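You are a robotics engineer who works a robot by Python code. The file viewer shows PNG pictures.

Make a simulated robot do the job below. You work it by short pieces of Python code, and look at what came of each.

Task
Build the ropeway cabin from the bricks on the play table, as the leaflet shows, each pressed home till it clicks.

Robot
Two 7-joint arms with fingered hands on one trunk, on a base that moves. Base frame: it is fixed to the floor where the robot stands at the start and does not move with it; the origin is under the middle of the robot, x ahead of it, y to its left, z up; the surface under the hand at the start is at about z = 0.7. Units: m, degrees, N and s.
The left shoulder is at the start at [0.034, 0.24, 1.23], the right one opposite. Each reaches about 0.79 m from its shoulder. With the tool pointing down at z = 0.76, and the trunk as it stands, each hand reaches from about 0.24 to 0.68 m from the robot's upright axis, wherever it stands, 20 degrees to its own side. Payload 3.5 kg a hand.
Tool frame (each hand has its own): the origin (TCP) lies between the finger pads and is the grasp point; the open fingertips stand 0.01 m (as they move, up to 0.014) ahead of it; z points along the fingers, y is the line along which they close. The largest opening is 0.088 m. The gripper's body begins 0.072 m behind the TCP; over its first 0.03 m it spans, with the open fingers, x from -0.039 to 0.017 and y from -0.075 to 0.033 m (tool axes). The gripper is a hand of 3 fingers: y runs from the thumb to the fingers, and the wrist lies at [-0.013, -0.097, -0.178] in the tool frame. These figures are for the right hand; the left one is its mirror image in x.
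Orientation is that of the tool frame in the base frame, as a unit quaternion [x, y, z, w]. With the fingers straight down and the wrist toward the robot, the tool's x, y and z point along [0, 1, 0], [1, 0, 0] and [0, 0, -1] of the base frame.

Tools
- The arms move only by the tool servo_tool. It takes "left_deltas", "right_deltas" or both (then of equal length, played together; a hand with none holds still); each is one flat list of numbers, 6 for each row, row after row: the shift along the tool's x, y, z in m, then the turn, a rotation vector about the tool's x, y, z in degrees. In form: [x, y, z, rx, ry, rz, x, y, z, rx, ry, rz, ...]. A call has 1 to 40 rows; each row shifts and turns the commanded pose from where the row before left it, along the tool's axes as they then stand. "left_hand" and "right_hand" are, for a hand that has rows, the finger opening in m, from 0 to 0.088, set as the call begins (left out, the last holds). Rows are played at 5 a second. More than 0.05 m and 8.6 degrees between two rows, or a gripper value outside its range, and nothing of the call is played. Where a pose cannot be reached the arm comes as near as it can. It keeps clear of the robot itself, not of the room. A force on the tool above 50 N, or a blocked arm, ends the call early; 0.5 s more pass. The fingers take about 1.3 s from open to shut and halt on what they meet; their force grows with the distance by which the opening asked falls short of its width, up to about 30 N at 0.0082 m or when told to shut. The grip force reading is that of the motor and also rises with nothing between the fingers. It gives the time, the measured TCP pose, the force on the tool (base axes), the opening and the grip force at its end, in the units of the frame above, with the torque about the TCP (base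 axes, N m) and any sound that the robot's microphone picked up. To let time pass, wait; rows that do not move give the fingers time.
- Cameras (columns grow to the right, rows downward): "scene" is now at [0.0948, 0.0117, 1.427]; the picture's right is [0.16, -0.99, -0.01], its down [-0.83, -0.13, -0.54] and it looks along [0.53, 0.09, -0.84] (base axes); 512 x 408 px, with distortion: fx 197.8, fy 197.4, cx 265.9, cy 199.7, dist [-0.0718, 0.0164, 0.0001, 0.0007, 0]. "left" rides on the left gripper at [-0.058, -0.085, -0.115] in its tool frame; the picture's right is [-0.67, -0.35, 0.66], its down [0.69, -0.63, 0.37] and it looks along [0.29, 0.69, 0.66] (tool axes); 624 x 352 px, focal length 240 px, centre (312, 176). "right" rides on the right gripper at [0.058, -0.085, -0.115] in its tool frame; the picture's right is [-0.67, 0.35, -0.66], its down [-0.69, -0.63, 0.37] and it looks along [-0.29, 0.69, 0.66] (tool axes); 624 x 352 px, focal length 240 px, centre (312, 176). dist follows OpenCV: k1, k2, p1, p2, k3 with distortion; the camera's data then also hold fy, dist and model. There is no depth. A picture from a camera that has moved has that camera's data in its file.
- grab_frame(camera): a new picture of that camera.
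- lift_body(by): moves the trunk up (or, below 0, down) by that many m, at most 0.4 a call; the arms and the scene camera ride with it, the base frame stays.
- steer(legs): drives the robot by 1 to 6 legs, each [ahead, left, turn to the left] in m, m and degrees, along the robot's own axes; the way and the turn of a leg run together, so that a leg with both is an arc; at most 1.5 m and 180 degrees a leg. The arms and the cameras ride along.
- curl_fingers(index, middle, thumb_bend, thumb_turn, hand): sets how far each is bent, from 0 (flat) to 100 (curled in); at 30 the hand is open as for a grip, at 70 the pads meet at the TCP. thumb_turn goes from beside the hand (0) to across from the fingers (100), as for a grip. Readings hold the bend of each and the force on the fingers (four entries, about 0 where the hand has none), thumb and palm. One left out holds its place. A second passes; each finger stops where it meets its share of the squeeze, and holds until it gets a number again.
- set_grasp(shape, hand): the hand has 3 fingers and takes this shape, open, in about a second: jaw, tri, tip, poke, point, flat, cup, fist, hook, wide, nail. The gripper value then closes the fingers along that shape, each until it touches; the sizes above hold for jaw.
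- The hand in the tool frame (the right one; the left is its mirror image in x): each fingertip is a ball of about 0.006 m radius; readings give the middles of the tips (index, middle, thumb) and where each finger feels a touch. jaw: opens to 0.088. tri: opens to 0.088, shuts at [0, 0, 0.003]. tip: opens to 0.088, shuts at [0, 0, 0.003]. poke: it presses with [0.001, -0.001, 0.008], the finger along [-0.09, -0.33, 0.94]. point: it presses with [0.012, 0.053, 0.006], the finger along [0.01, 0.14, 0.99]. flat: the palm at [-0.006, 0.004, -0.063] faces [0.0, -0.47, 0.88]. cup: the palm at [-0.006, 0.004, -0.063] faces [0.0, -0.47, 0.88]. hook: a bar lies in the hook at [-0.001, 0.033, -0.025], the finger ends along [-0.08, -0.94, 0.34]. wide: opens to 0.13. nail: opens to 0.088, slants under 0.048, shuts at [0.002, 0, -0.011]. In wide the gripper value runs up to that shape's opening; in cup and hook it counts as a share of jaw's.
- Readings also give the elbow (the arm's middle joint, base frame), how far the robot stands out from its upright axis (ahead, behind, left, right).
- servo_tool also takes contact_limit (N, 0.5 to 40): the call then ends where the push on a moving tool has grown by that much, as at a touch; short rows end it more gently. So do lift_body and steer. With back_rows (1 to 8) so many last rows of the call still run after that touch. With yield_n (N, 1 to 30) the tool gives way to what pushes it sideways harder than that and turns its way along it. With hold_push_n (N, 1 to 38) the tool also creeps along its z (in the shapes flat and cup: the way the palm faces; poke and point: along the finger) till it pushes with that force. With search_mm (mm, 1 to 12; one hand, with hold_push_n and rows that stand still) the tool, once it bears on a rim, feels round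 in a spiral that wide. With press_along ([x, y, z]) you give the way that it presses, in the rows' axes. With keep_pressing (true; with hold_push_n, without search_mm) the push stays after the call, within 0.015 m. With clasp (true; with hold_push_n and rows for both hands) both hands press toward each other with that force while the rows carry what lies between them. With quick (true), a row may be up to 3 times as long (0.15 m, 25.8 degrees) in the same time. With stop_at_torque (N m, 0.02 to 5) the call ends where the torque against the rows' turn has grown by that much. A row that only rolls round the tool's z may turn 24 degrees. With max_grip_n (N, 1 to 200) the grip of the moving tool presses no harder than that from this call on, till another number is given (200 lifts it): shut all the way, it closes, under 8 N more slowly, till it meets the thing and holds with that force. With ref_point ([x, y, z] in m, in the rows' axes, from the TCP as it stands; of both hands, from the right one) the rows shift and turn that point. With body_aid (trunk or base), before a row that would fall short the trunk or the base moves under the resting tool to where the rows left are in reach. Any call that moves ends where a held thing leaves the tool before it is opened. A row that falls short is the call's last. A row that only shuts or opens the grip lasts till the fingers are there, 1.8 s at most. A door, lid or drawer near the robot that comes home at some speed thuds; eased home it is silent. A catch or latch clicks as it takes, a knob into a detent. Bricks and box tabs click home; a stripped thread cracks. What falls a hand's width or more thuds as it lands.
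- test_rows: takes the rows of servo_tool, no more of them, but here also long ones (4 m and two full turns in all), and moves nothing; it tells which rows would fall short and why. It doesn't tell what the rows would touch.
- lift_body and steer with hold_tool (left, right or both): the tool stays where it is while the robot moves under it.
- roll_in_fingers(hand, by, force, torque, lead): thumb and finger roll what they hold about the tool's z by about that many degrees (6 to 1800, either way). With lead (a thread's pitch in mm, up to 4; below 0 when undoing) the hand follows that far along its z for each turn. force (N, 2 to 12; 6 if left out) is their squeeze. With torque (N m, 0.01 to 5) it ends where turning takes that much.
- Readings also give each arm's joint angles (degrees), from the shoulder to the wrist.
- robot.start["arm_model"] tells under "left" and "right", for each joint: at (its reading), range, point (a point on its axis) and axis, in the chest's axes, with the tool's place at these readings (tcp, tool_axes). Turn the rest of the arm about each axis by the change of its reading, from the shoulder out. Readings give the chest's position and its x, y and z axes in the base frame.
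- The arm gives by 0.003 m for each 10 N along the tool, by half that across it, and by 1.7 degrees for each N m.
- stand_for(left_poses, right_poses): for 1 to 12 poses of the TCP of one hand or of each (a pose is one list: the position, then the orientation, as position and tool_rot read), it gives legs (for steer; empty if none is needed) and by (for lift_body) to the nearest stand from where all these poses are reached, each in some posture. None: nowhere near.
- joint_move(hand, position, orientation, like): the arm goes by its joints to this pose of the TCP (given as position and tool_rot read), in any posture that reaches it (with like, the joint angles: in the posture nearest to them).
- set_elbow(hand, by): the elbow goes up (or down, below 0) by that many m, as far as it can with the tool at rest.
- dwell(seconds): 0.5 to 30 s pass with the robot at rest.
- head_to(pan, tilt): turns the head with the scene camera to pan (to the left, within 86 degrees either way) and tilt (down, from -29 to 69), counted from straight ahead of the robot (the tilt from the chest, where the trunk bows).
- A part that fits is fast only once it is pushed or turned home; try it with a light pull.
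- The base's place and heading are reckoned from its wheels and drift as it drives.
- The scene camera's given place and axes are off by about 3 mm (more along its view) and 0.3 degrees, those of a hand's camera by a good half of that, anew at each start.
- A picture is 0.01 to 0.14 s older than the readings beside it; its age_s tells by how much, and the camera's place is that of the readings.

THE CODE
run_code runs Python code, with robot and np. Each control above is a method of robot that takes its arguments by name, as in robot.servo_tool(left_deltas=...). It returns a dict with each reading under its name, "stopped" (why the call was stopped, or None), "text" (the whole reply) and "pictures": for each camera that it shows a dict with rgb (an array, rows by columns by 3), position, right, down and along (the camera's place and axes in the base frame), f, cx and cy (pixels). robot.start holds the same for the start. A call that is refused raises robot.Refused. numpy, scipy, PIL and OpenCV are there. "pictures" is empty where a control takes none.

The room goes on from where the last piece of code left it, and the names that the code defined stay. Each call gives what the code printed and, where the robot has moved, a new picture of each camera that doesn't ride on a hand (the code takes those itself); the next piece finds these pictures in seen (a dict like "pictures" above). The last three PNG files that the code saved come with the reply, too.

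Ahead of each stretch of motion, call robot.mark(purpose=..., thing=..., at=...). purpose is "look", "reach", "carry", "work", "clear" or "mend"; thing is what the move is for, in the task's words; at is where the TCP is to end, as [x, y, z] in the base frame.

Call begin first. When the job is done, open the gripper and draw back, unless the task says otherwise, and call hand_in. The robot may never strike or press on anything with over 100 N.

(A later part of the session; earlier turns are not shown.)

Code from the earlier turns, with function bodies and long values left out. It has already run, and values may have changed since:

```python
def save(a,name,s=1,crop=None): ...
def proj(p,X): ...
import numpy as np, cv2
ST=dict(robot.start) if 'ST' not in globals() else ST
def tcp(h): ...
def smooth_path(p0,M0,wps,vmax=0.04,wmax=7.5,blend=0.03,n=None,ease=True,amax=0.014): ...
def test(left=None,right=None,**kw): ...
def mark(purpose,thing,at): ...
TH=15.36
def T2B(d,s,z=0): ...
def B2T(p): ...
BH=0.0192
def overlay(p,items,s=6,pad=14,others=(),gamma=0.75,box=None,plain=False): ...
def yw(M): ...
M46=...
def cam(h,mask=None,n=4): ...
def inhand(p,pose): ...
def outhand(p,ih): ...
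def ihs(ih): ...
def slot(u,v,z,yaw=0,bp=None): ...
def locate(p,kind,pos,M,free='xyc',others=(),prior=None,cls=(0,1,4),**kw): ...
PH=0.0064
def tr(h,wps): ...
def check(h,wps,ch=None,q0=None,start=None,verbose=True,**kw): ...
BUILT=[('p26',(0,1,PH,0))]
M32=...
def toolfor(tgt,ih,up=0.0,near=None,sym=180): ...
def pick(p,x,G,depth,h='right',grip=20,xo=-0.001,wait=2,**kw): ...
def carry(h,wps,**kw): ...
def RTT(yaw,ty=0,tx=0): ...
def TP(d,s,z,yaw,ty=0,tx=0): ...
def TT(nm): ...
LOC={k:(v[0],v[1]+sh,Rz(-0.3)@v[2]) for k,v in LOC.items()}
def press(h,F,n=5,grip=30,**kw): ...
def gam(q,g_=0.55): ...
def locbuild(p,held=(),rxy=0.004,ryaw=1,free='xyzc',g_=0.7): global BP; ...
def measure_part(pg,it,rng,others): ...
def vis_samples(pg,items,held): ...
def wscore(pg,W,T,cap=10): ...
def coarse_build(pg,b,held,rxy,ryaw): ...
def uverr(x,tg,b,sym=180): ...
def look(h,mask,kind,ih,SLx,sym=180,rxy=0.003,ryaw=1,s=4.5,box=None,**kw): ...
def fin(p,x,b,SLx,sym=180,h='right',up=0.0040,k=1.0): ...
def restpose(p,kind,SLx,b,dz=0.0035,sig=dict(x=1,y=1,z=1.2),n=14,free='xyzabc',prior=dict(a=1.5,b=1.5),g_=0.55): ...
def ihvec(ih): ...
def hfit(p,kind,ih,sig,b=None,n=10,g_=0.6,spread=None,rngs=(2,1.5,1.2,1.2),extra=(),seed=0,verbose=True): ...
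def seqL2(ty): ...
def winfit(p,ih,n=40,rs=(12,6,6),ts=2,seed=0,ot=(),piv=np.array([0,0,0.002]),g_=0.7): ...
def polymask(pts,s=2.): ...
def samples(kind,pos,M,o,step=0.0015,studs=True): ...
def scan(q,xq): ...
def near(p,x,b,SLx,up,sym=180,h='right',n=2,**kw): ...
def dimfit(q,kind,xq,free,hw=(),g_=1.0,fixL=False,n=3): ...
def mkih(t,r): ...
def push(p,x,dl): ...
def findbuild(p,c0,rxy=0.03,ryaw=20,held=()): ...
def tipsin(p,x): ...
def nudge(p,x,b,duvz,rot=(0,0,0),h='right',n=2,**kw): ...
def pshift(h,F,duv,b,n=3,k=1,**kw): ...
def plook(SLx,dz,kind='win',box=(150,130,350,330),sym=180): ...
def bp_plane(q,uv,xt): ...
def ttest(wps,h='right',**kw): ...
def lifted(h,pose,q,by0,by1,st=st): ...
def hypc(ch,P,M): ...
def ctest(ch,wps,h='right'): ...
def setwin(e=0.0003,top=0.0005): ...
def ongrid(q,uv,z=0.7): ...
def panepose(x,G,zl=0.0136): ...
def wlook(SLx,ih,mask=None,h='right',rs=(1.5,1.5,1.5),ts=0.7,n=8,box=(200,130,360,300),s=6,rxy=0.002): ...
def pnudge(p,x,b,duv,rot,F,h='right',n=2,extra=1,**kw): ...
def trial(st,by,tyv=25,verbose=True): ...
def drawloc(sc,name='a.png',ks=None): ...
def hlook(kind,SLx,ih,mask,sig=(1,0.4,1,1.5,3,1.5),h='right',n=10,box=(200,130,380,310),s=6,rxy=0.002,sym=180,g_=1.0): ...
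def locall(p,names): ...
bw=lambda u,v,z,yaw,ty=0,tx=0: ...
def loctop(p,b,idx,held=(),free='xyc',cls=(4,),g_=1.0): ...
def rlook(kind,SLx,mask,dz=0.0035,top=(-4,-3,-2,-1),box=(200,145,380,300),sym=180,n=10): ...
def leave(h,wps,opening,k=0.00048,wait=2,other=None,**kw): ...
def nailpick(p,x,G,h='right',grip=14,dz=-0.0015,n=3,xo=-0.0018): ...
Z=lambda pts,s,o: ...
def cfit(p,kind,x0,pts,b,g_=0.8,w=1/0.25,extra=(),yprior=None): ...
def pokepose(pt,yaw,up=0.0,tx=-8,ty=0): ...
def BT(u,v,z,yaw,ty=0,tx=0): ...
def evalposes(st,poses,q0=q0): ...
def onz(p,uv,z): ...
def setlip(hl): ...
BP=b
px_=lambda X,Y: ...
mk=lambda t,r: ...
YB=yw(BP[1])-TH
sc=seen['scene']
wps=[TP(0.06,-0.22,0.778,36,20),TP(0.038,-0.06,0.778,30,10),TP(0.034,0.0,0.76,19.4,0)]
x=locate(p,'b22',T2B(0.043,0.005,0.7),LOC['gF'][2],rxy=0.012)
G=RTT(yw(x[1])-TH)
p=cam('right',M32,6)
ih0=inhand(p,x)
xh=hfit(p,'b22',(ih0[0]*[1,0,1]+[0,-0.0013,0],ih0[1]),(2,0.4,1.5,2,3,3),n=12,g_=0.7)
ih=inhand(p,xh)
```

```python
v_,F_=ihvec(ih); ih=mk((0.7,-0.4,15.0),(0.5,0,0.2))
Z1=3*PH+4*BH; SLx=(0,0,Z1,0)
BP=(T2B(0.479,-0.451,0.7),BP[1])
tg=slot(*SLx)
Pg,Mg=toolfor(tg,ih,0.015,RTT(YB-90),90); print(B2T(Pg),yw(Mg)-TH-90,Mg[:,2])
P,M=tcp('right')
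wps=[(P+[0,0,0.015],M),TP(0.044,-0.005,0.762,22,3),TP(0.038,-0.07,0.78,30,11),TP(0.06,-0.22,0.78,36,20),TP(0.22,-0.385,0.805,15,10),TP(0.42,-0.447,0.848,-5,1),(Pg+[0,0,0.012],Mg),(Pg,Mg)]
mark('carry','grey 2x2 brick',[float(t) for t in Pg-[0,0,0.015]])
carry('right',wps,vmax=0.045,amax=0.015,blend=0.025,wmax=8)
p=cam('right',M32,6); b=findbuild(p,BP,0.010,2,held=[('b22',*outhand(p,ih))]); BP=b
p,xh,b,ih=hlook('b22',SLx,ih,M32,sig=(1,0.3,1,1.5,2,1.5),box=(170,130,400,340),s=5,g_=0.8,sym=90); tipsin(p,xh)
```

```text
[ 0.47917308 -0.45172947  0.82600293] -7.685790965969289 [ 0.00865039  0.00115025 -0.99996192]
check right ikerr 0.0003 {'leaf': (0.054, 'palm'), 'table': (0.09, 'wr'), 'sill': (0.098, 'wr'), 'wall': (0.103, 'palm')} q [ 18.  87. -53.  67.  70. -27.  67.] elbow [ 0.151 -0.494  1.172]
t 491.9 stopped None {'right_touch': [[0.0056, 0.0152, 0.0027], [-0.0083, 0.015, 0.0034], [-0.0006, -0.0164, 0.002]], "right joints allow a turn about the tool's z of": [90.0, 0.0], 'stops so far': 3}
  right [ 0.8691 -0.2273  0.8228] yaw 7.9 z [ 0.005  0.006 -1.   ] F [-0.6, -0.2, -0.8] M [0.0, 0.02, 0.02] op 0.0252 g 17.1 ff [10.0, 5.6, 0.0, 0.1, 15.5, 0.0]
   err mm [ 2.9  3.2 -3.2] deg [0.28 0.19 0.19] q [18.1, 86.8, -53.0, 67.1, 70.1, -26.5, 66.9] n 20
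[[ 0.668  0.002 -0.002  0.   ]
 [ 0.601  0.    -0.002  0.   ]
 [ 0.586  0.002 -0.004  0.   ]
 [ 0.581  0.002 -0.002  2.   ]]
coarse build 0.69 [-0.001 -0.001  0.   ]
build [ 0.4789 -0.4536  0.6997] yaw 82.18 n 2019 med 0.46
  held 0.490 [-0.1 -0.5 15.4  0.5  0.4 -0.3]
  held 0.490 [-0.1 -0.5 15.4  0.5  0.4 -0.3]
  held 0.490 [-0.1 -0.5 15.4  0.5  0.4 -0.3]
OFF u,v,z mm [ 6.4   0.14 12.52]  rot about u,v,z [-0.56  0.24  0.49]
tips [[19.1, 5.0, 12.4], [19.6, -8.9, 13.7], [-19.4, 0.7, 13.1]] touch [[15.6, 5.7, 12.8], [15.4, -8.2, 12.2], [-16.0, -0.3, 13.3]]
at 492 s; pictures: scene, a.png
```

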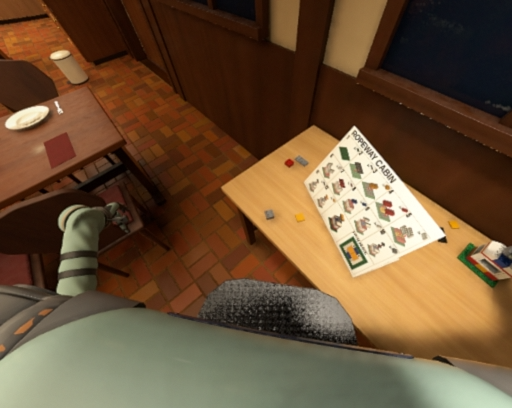

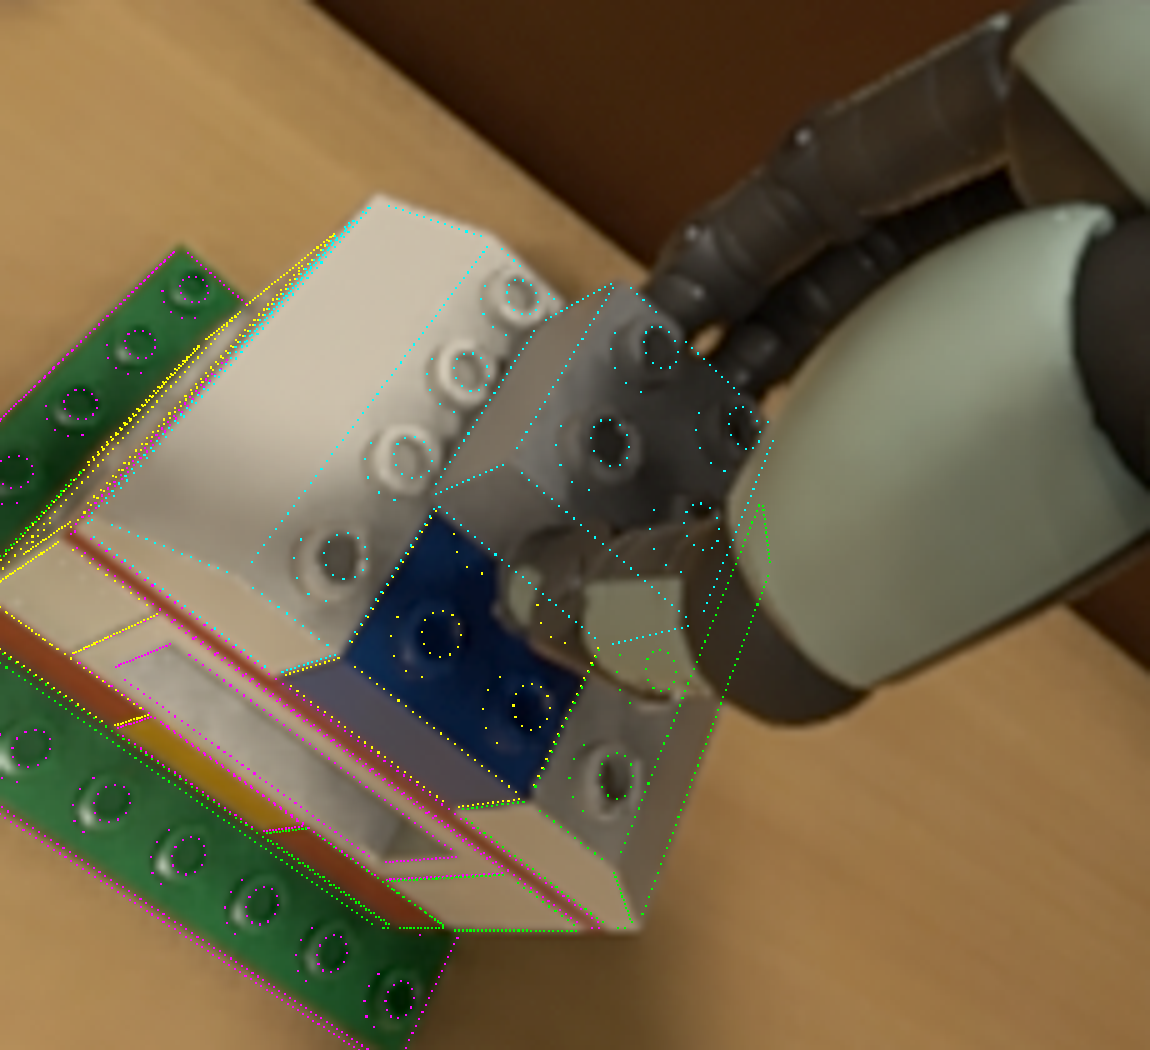

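```python
near(p,xh,b,SLx,0.0065,sym=90)
p,xh,b,ih=hlook('b22',SLx,ih,M32,sig=(1,0.3,1,1.5,2,1.5),box=(210,155,350,295),s=7,g_=0.8,sym=90); tipsin(p,xh)
```

```text
move [ 0.78 -6.26 -6.05] [-0.32  0.52 -0.48]
t 492.9 stopped None {'right_touch': [[0.0054, 0.0148, 0.0036], [-0.0079, 0.0153, 0.0028], [-0.0001, -0.0155, 0.0022]], "right joints allow a turn about the tool's z of": [80.0, 0.0], 'stops so far': 3}
  right [ 0.8678 -0.2337  0.817 ] yaw 7.4 z [-0.003 -0.003 -1.   ] F [0.8, 0.1, -0.5] M [-0.03, 0.02, 0.01] op 0.0252 g 16.8 ff [9.9, 5.6, 0.1, 0.0, 15.6, 0.1]
   err mm [-2.1 -0.2  0.3] deg [-0.2  -0.07 -0.  ] q [18.1, 86.0, -53.4, 65.6, 71.1, -26.3, 65.6] n 3
coarse build 0.70 [0. 0. 0.]
build [ 0.4791 -0.4532  0.6984] yaw 82.30 n 2001 med 0.39
  held 0.473 [ 0.1 -0.7 15.6  0.9  0.5 -0.6]
  held 0.471 [ 0.2 -0.7 15.7  0.7  0.6 -0.5]
  held 0.468 [ 0.2 -0.7 15.6  0.6  0.5 -0.5]
OFF u,v,z mm [-0.49 -0.13  6.19]  rot about u,v,z [ 0.27 -0.05  0.27]
tips [[19.2, 4.7, 12.7], [19.6, -9.2, 14.0], [-19.3, 0.6, 13.1]] touch [[15.4, 5.2, 12.2], [15.7, -8.1, 13.1], [-15.0, 0.0, 13.2]]
at 493 s; pictures: scene, a.png
```

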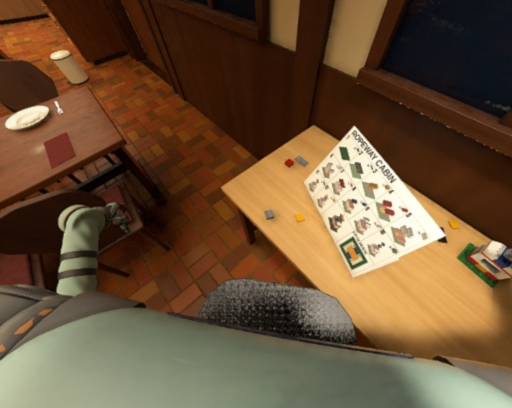

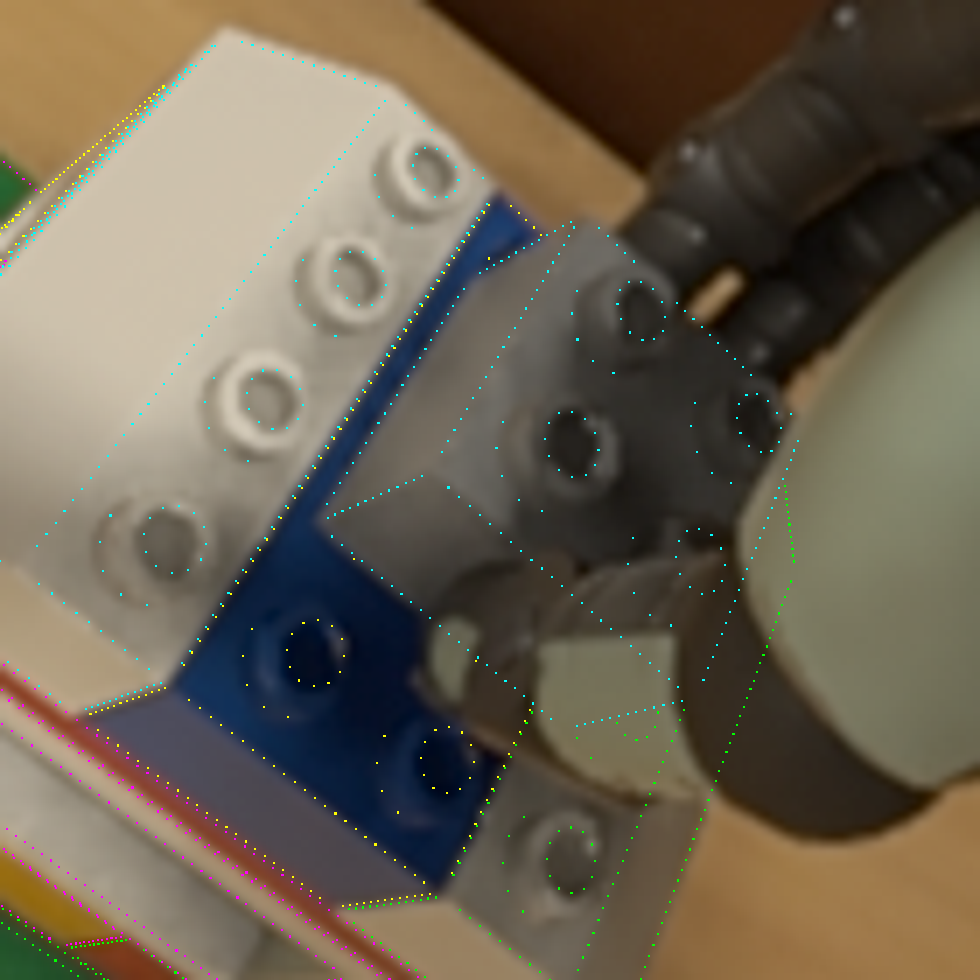

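```python
nudge(p,xh,b,(0.6,0.0,-1.0),rot=(0,0,-0.2),n=1)
mark('work','grey 2x2 brick',[float(t) for t in tcp('right')[0]-[0,0,0.005]])
press('right',6,4,grip=None)
p,xh,b,ih=hlook('b22',SLx,ih,M32,sig=(1,0.3,1.2,1.5,2,1.5),box=(210,155,350,295),s=7,g_=0.8,sym=90); tipsin(p,xh)
```

```text
t 493.3 stopped None {'right_touch': [[0.0053, 0.015, 0.0036], [-0.0095, 0.0153, 0.0032], [-0.0003, -0.016, 0.0021]], "right joints allow a turn about the tool's z of": [80.0, 0.0], 'stops so far': 3}
  right [ 0.8664 -0.2339  0.8148] yaw 7.4 z [ 0.    -0.006 -1.   ] F [-0.4, 0.6, -0.1] M [0.01, -0.04, 0.02] op 0.0252 g 16.8 ff [9.9, 5.6, 0.0, 0.0, 15.6, 0.1]
t 494.3 stopped None {'left_mean force': [0.02, -0.19, 0.06], 'right_mean force': [0.03, -0.56, 3.41], 'right_touch': [[0.0051, 0.0155, 0.0031], [-0.0091, 0.0146, 0.0037], [-0.0006, -0.0154, 0.002]], "right joints allow a turn about the tool's z of": [80.0, 0.0], 'stops so far': 3}
  right [ 0.867  -0.233   0.8146] yaw 7.3 z [ 0.004 -0.001 -1.   ] F [0.4, -0.3, 5.4] M [0.0, -0.02, -0.02] op 0.0252 g 16.9 ff [10.2, 6.0, 0.1, 0.0, 16.6, 0.0]
HEARD None
coarse build 0.69 [0.002 0.    0.   ]
build [ 0.48   -0.4536  0.6994] yaw 82.27 n 1996 med 0.39
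  held 0.525 [ 0.4 -0.8 15.   0.8  2.7 -1. ]
  held 0.525 [ 0.4 -0.8 15.   0.8  2.7 -1. ]
  held 0.525 [ 0.4 -0.8 15.   0.8  2.7 -1. ]
OFF u,v,z mm [-0.2  -0.67  4.23]  rot about u,v,z [0.04 2.21 0.73]
tips [[19.4, 4.7, 11.8], [19.6, -9.2, 13.7], [-19.2, -0.8, 13.2]] touch [[16.2, 4.9, 11.9], [15.0, -9.3, 11.9], [-14.8, -0.2, 12.8]]
at 494 s; pictures: scene, a.png
```

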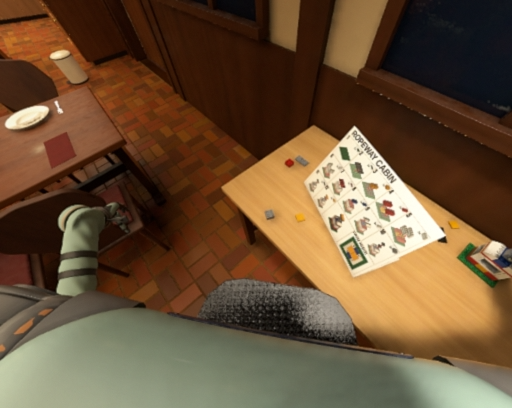

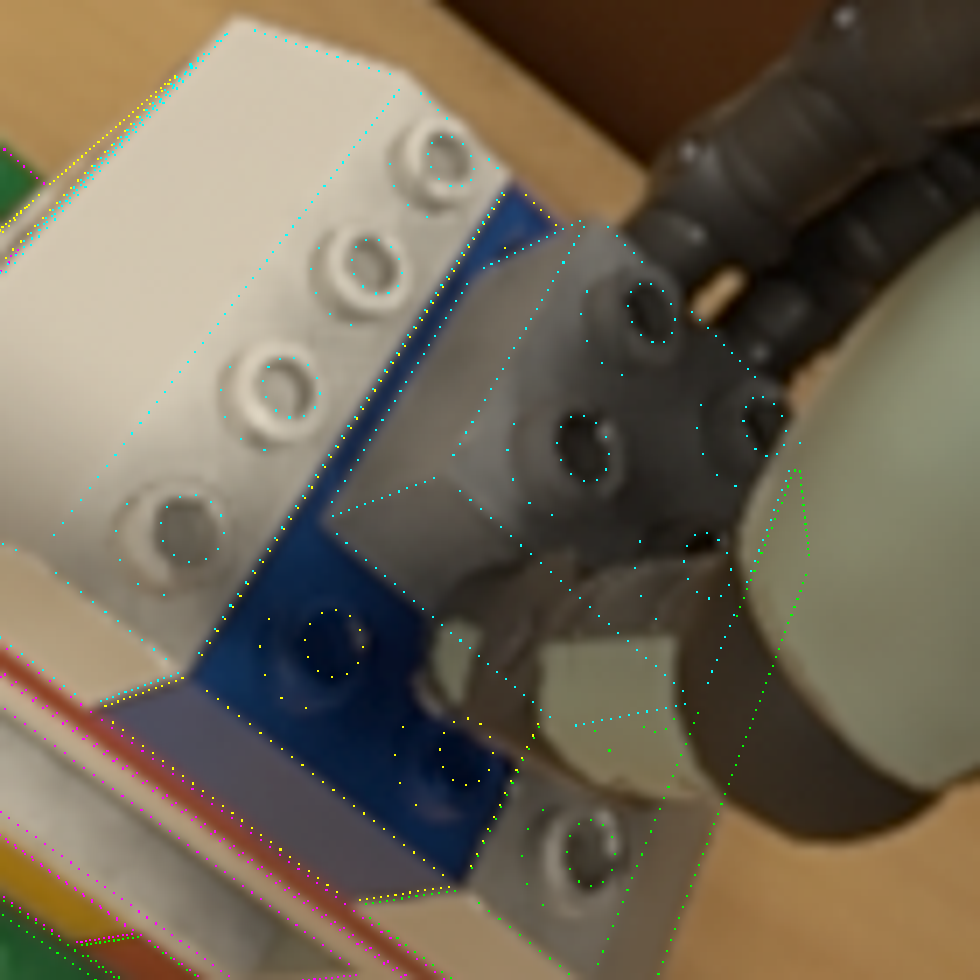

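```python
pshift('right',20,(0.2,0.35),b,n=6,max_grip_n=28)
p,xh,b,ih=hlook('b22',SLx,ih,M32,sig=(1,0.4,2,1.5,2,1.5),box=(210,155,350,295),s=7,g_=0.8,sym=90); tipsin(p,xh)
```

```text
t 495.7 stopped None {'left_mean force': [0.07, 0.14, -0.02], 'right_mean force': [1.03, -0.39, 16.3], 'right_touch': [[0.0008, 0.0154, 0.0037], [-0.0092, 0.0151, 0.0027], [0.0, -0.0166, 0.0015]], "right joints allow a turn about the tool's z of": [80.0, 0.0], 'stops so far': 3}
  right [ 0.8671 -0.2337  0.8135] yaw 7.4 z [ 0.006 -0.002 -1.   ] F [0.3, -1.5, 19.0] M [-0.04, 0.01, 0.05] op 0.0229 g 28.3 ff [21.1, 11.6, 0.0, 0.1, 30.3, 0.0]
HEARD None [0.0007, 0.0179, 0.0022]
coarse build 0.71 [-0.001  0.     0.   ]
build [ 0.4785 -0.4536  0.699 ] yaw 82.20 n 1997 med 0.43
  held 0.482 [-0.5 -0.9 13.4  0.2  2.7  3. ]
  held 0.403 [-0.8 -1.1 13.   1.3  3.3 -0. ]
  held 0.376 [ 2.1 -0.7 14.1  1.6  5.5 -1.7]
OFF u,v,z mm [-0.42 -0.31  4.33]  rot about u,v,z [-0.87  2.12 -3.25]
tips [[18.6, 2.7, 11.1], [17.9, -7.7, 10.8], [-19.0, 0.4, 11.4]] touch [[16.1, 2.6, 9.6], [16.3, -7.3, 11.1], [-15.8, 0.3, 11.8]]
at 496 s; pictures: scene, a.png
```

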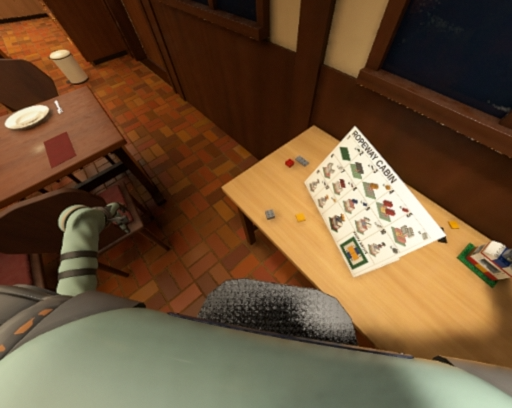

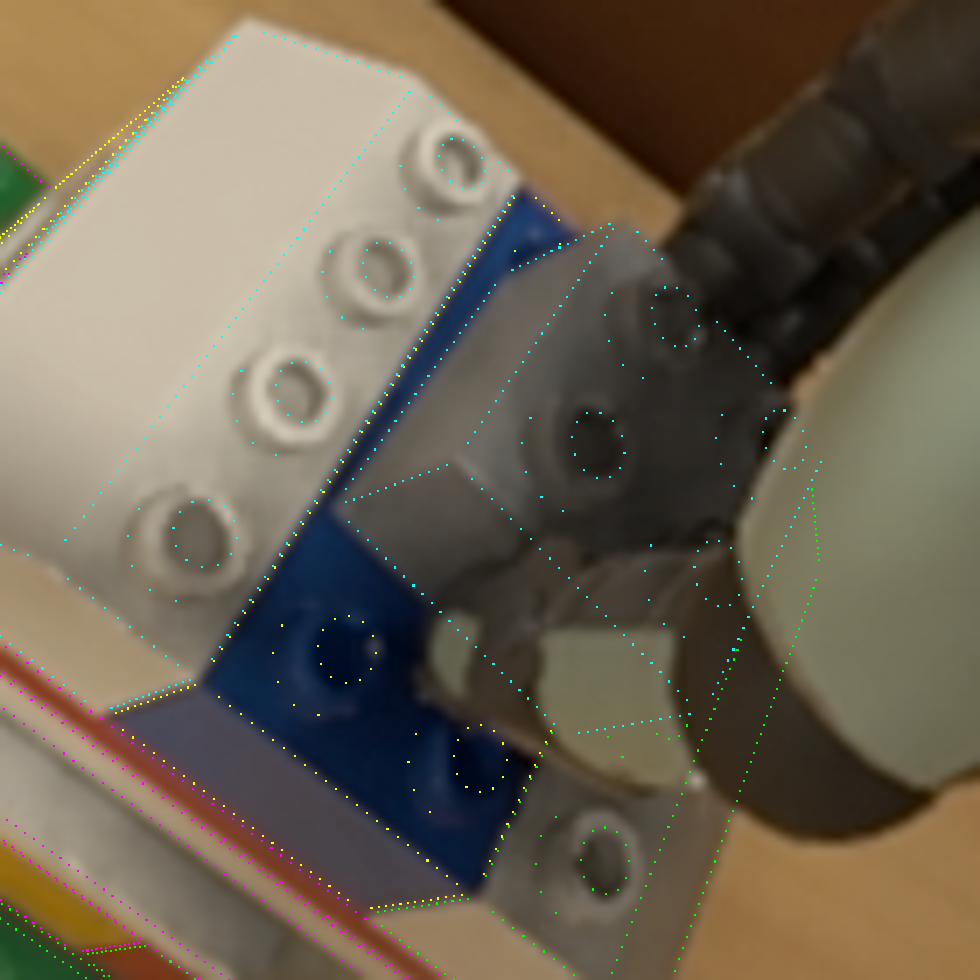

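```python
mark('mend','grey 2x2 brick',[float(t) for t in tcp('right')[0]])
press('right',2.5,3,grip=None)
p,xh,b,ih=hlook('b22',SLx,ih,M32,sig=(1,0.4,1.5,1.5,2,1.5),box=(210,155,350,295),s=7,g_=0.8,sym=90); tipsin(p,xh)
```

```text
t 496.5 stopped None {'left_mean force': [-0.06, 0.1, 0.14], 'right_mean force': [0.49, 0.46, 10.89], 'right_touch': [[0.0008, 0.0149, 0.0033], [-0.0094, 0.0148, 0.003], [0.0001, -0.017, 0.0021]], "right joints allow a turn about the tool's z of": [80.0, 0.0], 'stops so far': 3}
  right [ 0.868  -0.2335  0.815 ] yaw 7.4 z [ 0.002 -0.004 -1.   ] F [0.5, 0.7, 4.7] M [0.03, -0.02, 0.02] op 0.0231 g 28.1 ff [19.8, 10.3, 0.0, 0.0, 28.2, 0.0]
HEARD None
coarse build 0.70 [ 0.    -0.001  0.   ]
build [ 0.4777 -0.4542  0.6998] yaw 82.24 n 1999 med 0.40
  held 0.507 [-0.5 -1.1 14.1 -0.   2.6  3.3]
  held 0.507 [-0.5 -1.1 14.1 -0.   2.5  3.3]
  held 0.506 [-0.5 -1.1 14.1 -0.   2.5  3.3]
OFF u,v,z mm [-0.4  -0.57  4.53]  rot about u,v,z [-0.82  2.11 -3.59]
tips [[18.9, 2.8, 11.8], [18.2, -7.6, 11.5], [-18.7, 0.2, 12.2]] touch [[15.9, 2.7, 10.7], [16.4, -7.5, 11.5], [-15.9, 0.2, 12.0]]
at 497 s; pictures: scene, a.png
```

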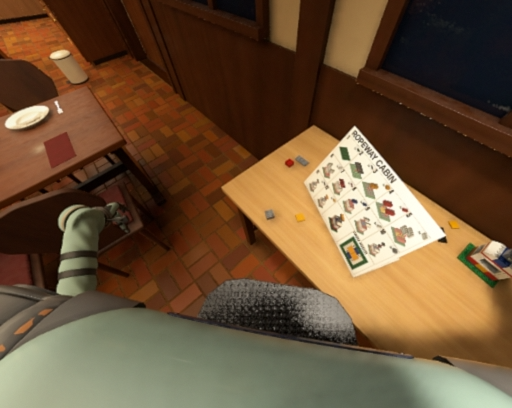

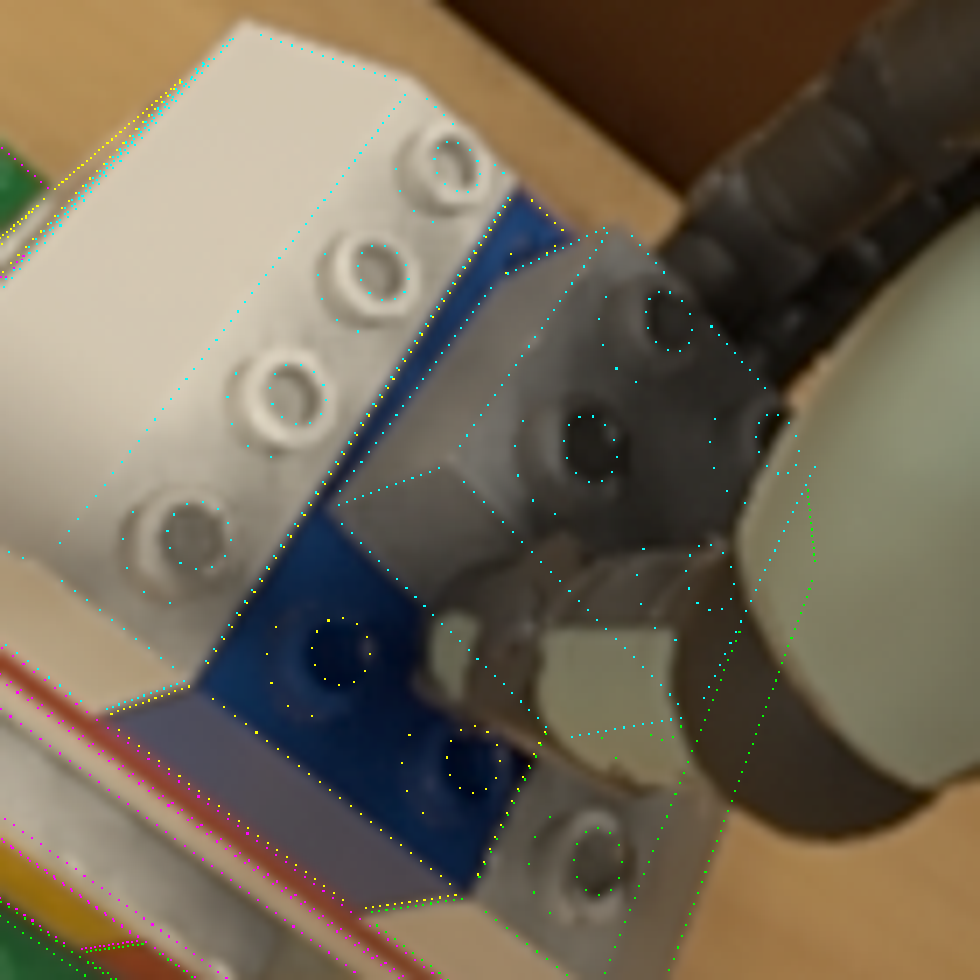

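```python
nudge(p,xh,b,(0.5,0.45,1.8),rot=(0.5,-1.8,3.5),n=2)
p,xh,b,ih=hlook('b22',SLx,(ih[0]*[1,0,1]+[0,-0.0009,0],ih[1]),M32,sig=(1,0.3,1.2,1.5,2,1.5),box=(210,155,350,295),s=7,g_=0.8,sym=90); tipsin(p,xh)
```

```text
t 497.2 stopped None {'right_touch': [[0.0009, 0.0153, 0.0032], [-0.0084, 0.0134, 0.003], [0.0005, -0.0168, 0.0012]], "right joints allow a turn about the tool's z of": [80.0, 0.0], 'stops so far': 3}
  right [ 0.868  -0.2332  0.8153] yaw 10.7 z [-0.004 -0.036 -0.999] F [-0.1, -0.1, 1.5] M [0.01, 0.0, 0.01] op 0.023 g 28.5 ff [19.7, 9.7, 0.0, 0.0, 27.4, 0.1]
coarse build 0.70 [0.002 0.001 1.   ]
build [ 0.4794 -0.4545  0.6999] yaw 83.39 n 2001 med 0.38
  held 0.539 [-0.2 -1.  14.6 -0.1  3.6  3.4]
  held 0.533 [-0.2 -1.  14.7 -0.5  3.4  4.3]
  held 0.532 [-0.2 -1.  14.7 -0.6  3.4  4.3]
OFF u,v,z mm [-0.38 -0.57  4.21]  rot about u,v,z [-0.07  1.91 -1.47]
tips [[18.9, 2.9, 12.3], [18.2, -7.5, 12.1], [-18.9, 1.0, 12.7]] touch [[16.2, 2.8, 11.3], [14.9, -6.5, 12.1], [-15.8, 0.6, 13.4]]
at 497 s; pictures: scene, a.png
```

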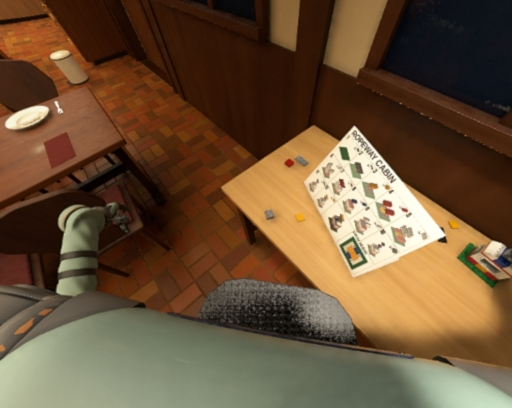

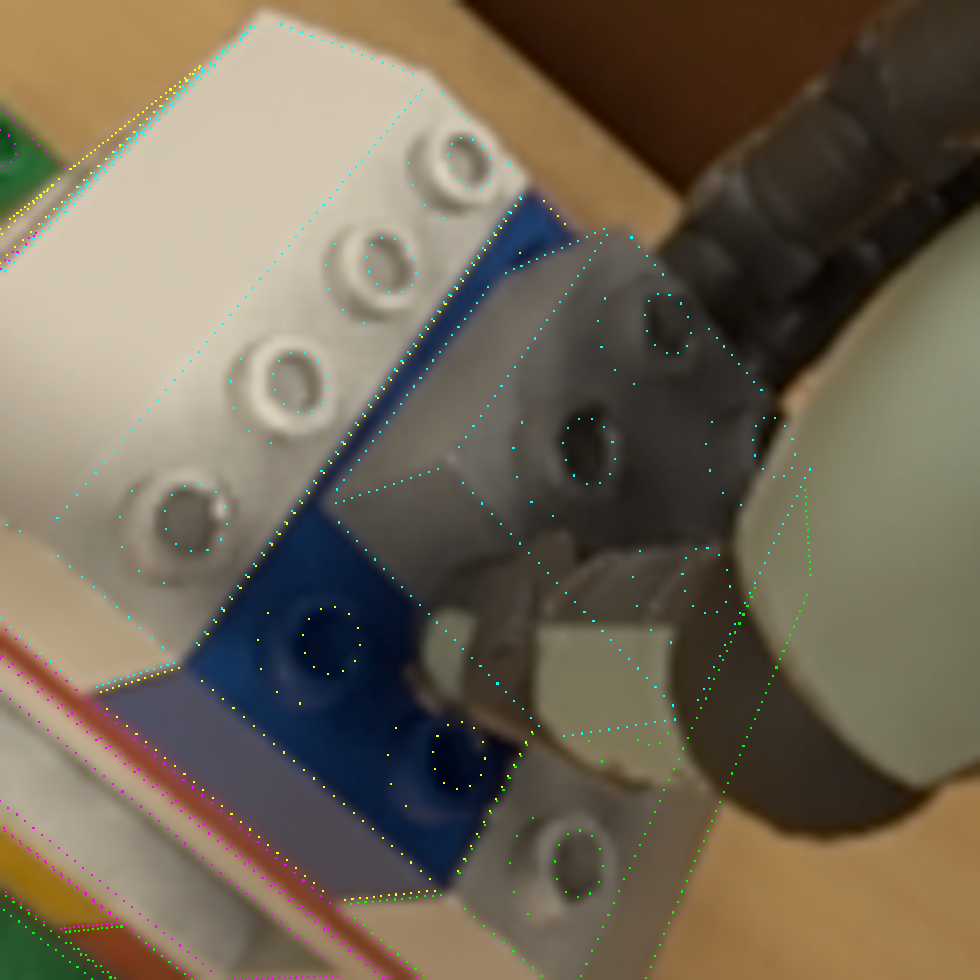

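```python
nudge(p,xh,b,(0.4,0.5,1.5),rot=(0,-1.0,1.9),n=2)
p,xh,b,ih=hlook('b22',SLx,(ih[0]*[1,0,1]+[0,-0.0009,0],ih[1]),M32,sig=(1,0.3,1.2,1.5,2,1.5),box=(210,155,350,295),s=7,g_=0.8,sym=90); tipsin(p,xh)
```

```text
t 498.0 stopped None {'right_touch': [[0.0013, 0.0152, 0.0035], [-0.0074, 0.0131, 0.0024], [0.0004, -0.0164, 0.0015]], "right joints allow a turn about the tool's z of": [90.0, 0.0], 'stops so far': 3}
  right [ 0.8683 -0.2316  0.8143] yaw 12.6 z [-0.003 -0.054 -0.999] F [-0.8, 0.2, 0.0] M [-0.03, 0.0, -0.01] op 0.0225 g 27.9 ff [19.3, 9.7, 0.0, 0.0, 27.6, 0.0]
coarse build 0.70 [ 0.    -0.001 -1.   ]
build [ 0.4783 -0.4549  0.6987] yaw 82.13 n 2004 med 0.41
  held 0.561 [-0.6 -0.9 14.4 -0.9  1.2  4.4]
  held 0.558 [-0.6 -0.9 14.4 -0.9  1.2  4.4]
  held 0.543 [ 0.9 -1.  14.7 -1.   4.6  4.2]
OFF u,v,z mm [ 0.48 -0.28  4.56]  rot about u,v,z [-0.91 -2.07  0.71]
tips [[18.9, 3.0, 11.8], [18.4, -7.4, 11.3], [-18.8, 0.5, 12.8]] touch [[16.1, 3.4, 10.6], [14.7, -5.4, 11.9], [-15.3, 0.1, 13.1]]
at 498 s; pictures: scene, a.png
```

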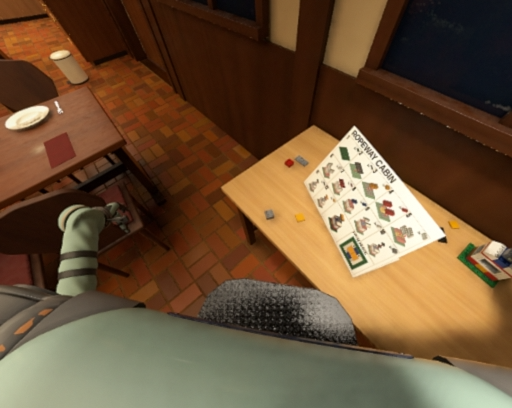

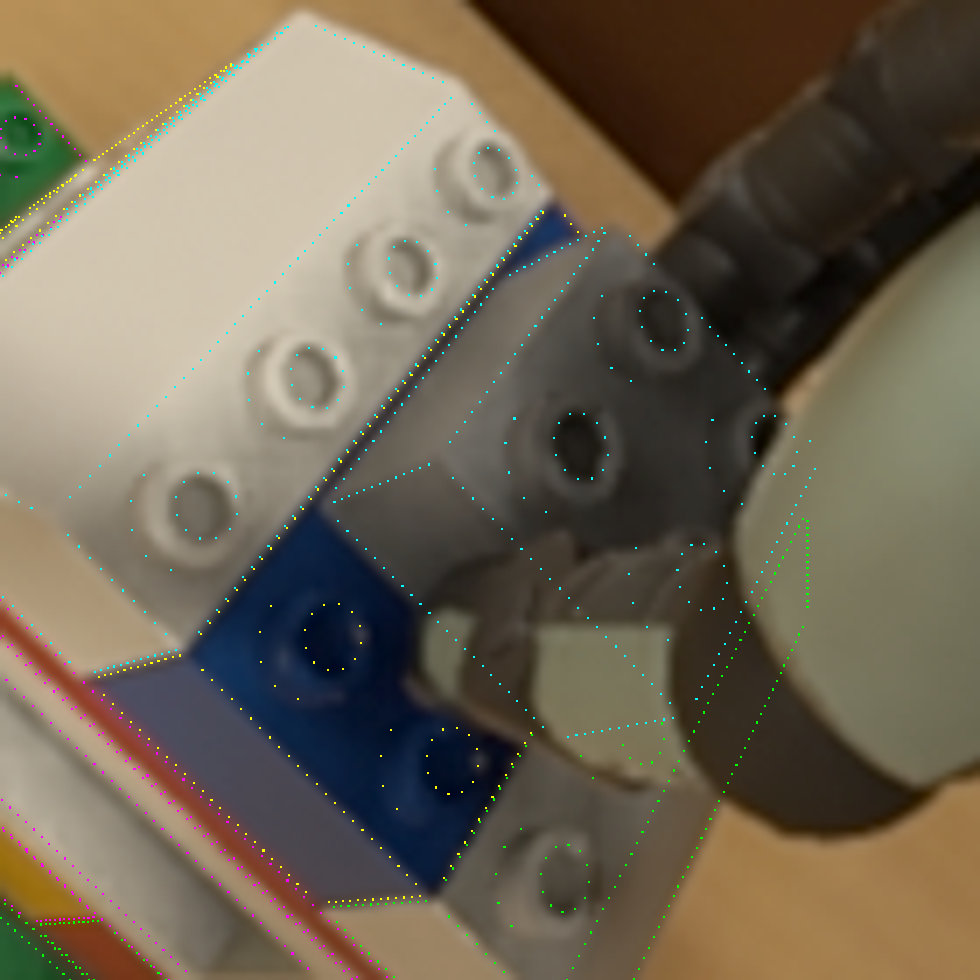

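```python
mark('work','grey 2x2 brick',[float(t) for t in tcp('right')[0]-[0,0,0.005]])
pnudge(p,xh,b,(-0.65,0.1),(0.3,0.8,-0.5),5,n=2,extra=2)
p,xh,b,ih=hlook('b22',SLx,(ih[0]*[1,0,1]+[0,-0.0009,0],ih[1]),M32,sig=(1,0.3,1.2,1.5,2,1.5),box=(210,155,350,295),s=7,g_=0.8,sym=90); tipsin(p,xh)
```

```text
t 498.9 stopped None {'left_mean force': [-0.31, -0.42, 0.2], 'right_mean force': [-0.88, 0.67, 4.22], 'right_touch': [[0.0003, 0.0151, 0.0036], [-0.0084, 0.0141, 0.0039], [-0.0002, -0.0159, 0.0017]], "right joints allow a turn about the tool's z of": [90.0, 0.0], 'stops so far': 3}
  right [ 0.8678 -0.232   0.8138] yaw 12.0 z [-0.007 -0.041 -0.999] F [-1.1, -0.4, 4.2] M [-0.02, 0.0, 0.05] op 0.0225 g 27.9 ff [19.6, 9.8, 0.0, 0.0, 28.3, 0.0]
HEARD None
coarse build 0.71 [0.001 0.001 0.   ]
build [ 0.4787 -0.4534  0.7004] yaw 81.92 n 2004 med 0.38
  held 0.579 [-0.6 -0.9 14.3 -1.1  2.2  4.4]
  held 0.579 [-0.6 -0.9 14.3 -1.1  2.2  4.4]
  held 0.579 [-0.6 -0.9 14.3 -1.1  2.2  4.4]
OFF u,v,z mm [ 0.25 -0.01  3.57]  rot about u,v,z [-1.   -0.33  0.37]
tips [[18.9, 3.2, 11.7], [18.4, -7.2, 11.3], [-18.8, 0.7, 12.8]] touch [[16.1, 2.5, 10.4], [15.8, -6.2, 10.4], [-14.7, -0.3, 12.9]]
at 499 s; pictures: scene, a.png
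```

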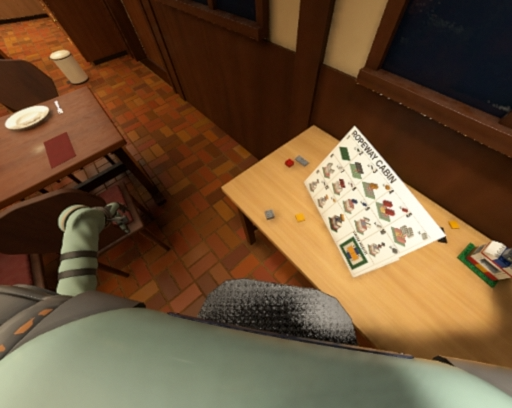

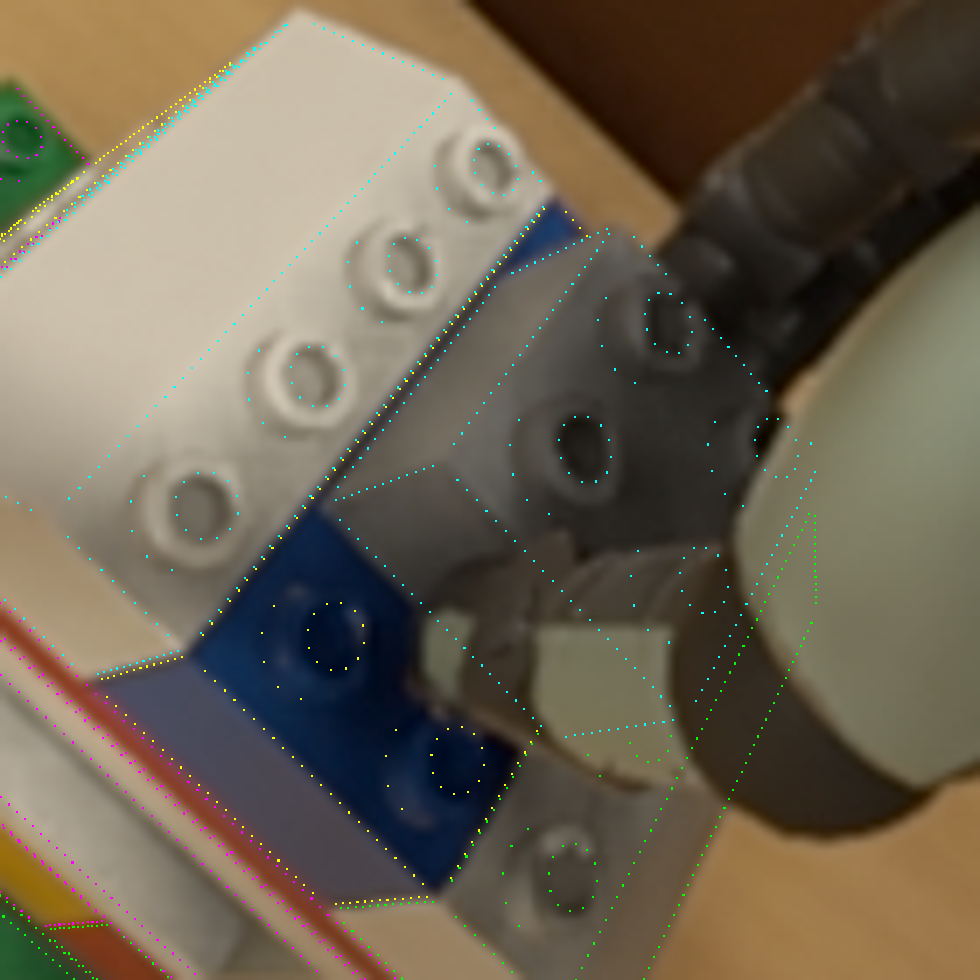

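```python
press('right',22,7,grip=None)
p,xh,b,ih=hlook('b22',SLx,(ih[0]*[1,0,1]+[0,-0.0009,-0.001],ih[1]),M32,sig=(1,0.3,1.8,1.5,2,1.5),box=(210,155,350,295),s=7,g_=0.8,sym=90); tipsin(p,xh)
```

```text
t 500.5 stopped None {'left_mean force': [0.17, -0.04, 0.12], 'right_mean force': [0.89, -0.56, 15.1], 'right_touch': [[0.0004, 0.0145, 0.0027], [-0.0075, 0.0143, 0.0026], [-0.0008, -0.0165, 0.0028]], "right joints allow a turn about the tool's z of": [80.0, 0.0], 'heard': 'click', 'stops so far': 3}
  right [ 0.8676 -0.231   0.8083] yaw 12.0 z [-0.002 -0.034 -0.999] F [1.5, -2.5, 20.1] M [-0.02, 0.0, 0.01] op 0.0225 g 28.2 ff [22.4, 11.6, 0.1, 0.0, 29.5, 0.0]
HEARD click
coarse build 0.70 [ 0.001 -0.001  0.   ]
build [ 0.4785 -0.4545  0.7   ] yaw 81.85 n 1985 med 0.38
  held 0.544 [-0.1 -0.9 13.1 -0.9  4.2  3.9]
  held 0.542 [-0.1 -1.  13.3 -0.7  4.3  4. ]
  held 0.536 [ 0.  -0.9 12.9 -1.1  4.2  3.8]
OFF u,v,z mm [ 1.   -0.12  0.38]  rot about u,v,z [-0.9   1.94  0.8 ]
tips [[18.9, 2.8, 10.5], [18.3, -7.6, 10.4], [-19.1, 0.3, 11.5]] touch [[15.5, 2.3, 10.0], [15.9, -5.6, 10.7], [-15.3, -1.0, 10.6]]
at 501 s; pictures: scene, a.png
```

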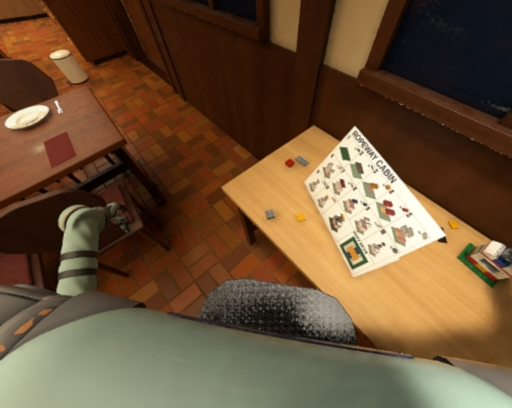

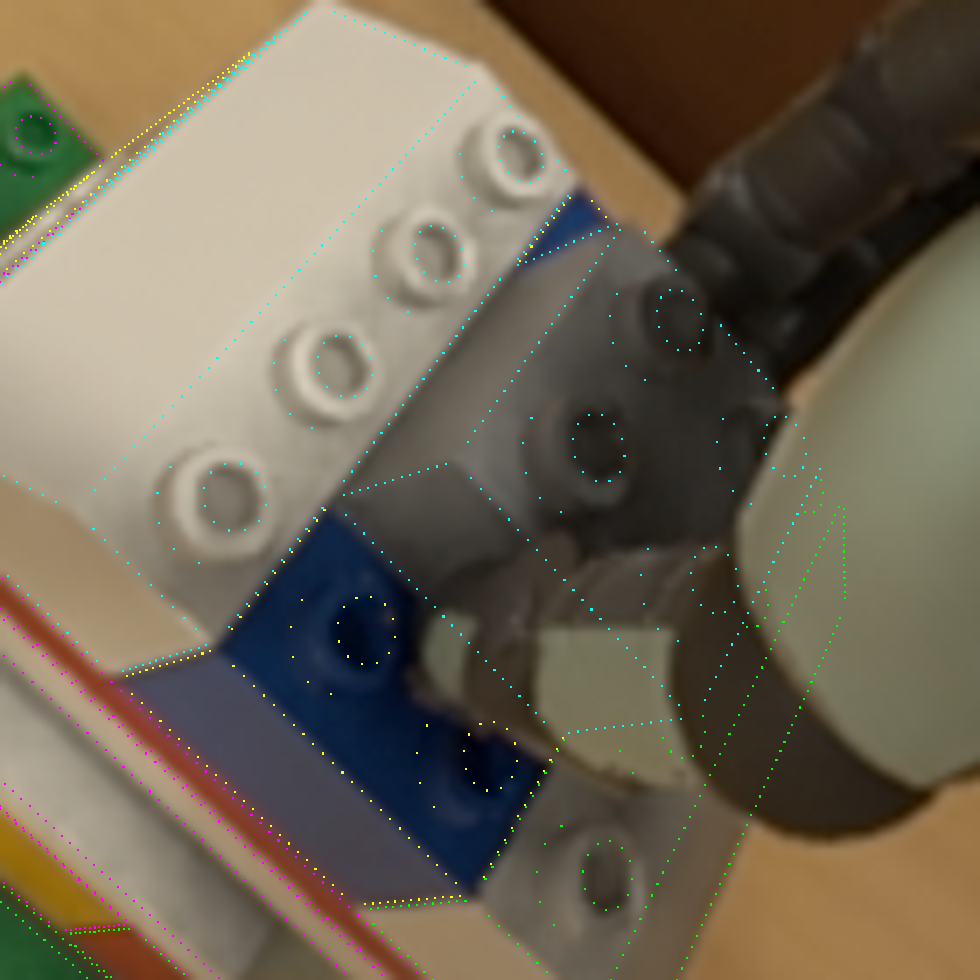

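```python
BUILT.append(('b22',SLx)); YB=yw(BP[1])-TH
P,M=tcp('right')
wps=[(P+[0,0,0.035],M),TP(0.42,-0.445,0.852,-2,2),TP(0.22,-0.385,0.805,18,10),TP(0.06,-0.22,0.78,45,22),TP(0.04,-0.06,0.785,55,8),TP(0.045,0.12,0.78,61,2),TP(0.05,0.195,0.762,63)]
q,e,w=check('right',wps); assert w['leaf'][0]>0.04
mark('clear','grey 2x2 brick',[float(t) for t in wps[0][0]])
leave('right',wps[:2],0.047,wait=2,vmax=0.03,amax=0.014,blend=0.015) if False else None
rows=smooth_path(P,M,wps,vmax=0.047,amax=0.016,blend=0.025,wmax=8); print(len(rows),tr('right',rows))
```

```text
check right ikerr 0.0002 {'leaf': (0.054, 'palm'), 'table': (0.127, 'wr'), 'sill': (0.098, 'wr'), 'wall': (0.101, 'palm')} q [ 45.  12. -65.  81.  32. -72.  74.] elbow [ 0.089 -0.172  0.983]
23 every row is in reach
at 501 s; pictures: scene
```

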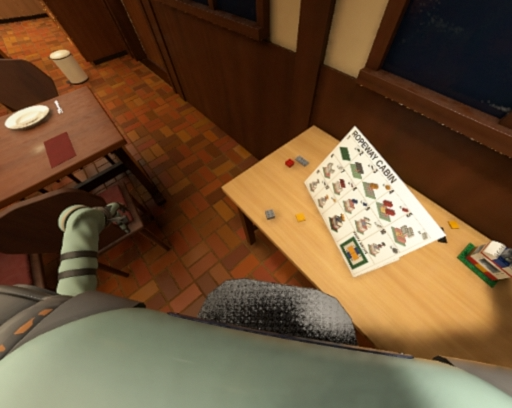

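```python
leave('right',wps,0.047,wait=2,vmax=0.047,amax=0.016,blend=0.025,wmax=8)
mark('reach','second grey 2x2 brick',[float(t) for t in T2B(0.057,0.207,0.717)])
print(B2T(ST['right_elbow']))
p=cam('right',M46,6)
x=locate(p,'b22',T2B(0.057,0.207,0.7),LOC['gL'][2],rxy=0.012); print(B2T(x[0]),yw(x[1])-TH)
xt=locate(p,'tile',T2B(0.14,0.119,0.7),LOC['tL'][2],rxy=0.012) if False else None
save(overlay(p,[('b22',*x)],6),'a.png')
```

```text
t 506.5 stopped None {"right joints allow a turn about the tool's z of": [50.0, -100.0], 'stops so far': 3}
  right [0.2809 0.2766 0.7635] yaw 78.4 z [-0.006 -0.001 -1.   ] F [0.0, -0.1, 0.4] M [-0.03, 0.0, 0.0] op 0.0468 g 0.1 ff [0.0, 0.1, 0.0, 0.0, 0.0, 0.0]
   err mm [-0.1 -2.8  1.5] n 25 [43.5, 12.3, -64.2, 82.5, 31.6, -73.7, 74.0]
[ 0.09255692 -0.17625289  0.9774    ]
coarse b22 score 0.63 shift [ 1. -3.] yaw 0.0
b22 pos [0.2855 0.2896 0.7   ] yaw -101.00 up [0. 0.] moved [-0.1 -0.2  0. ] n 179 med 0.13 in 0.99
[0.05703221 0.20367583 0.7       ] -116.36417039678773
at 507 s; pictures: scene, a.png
```

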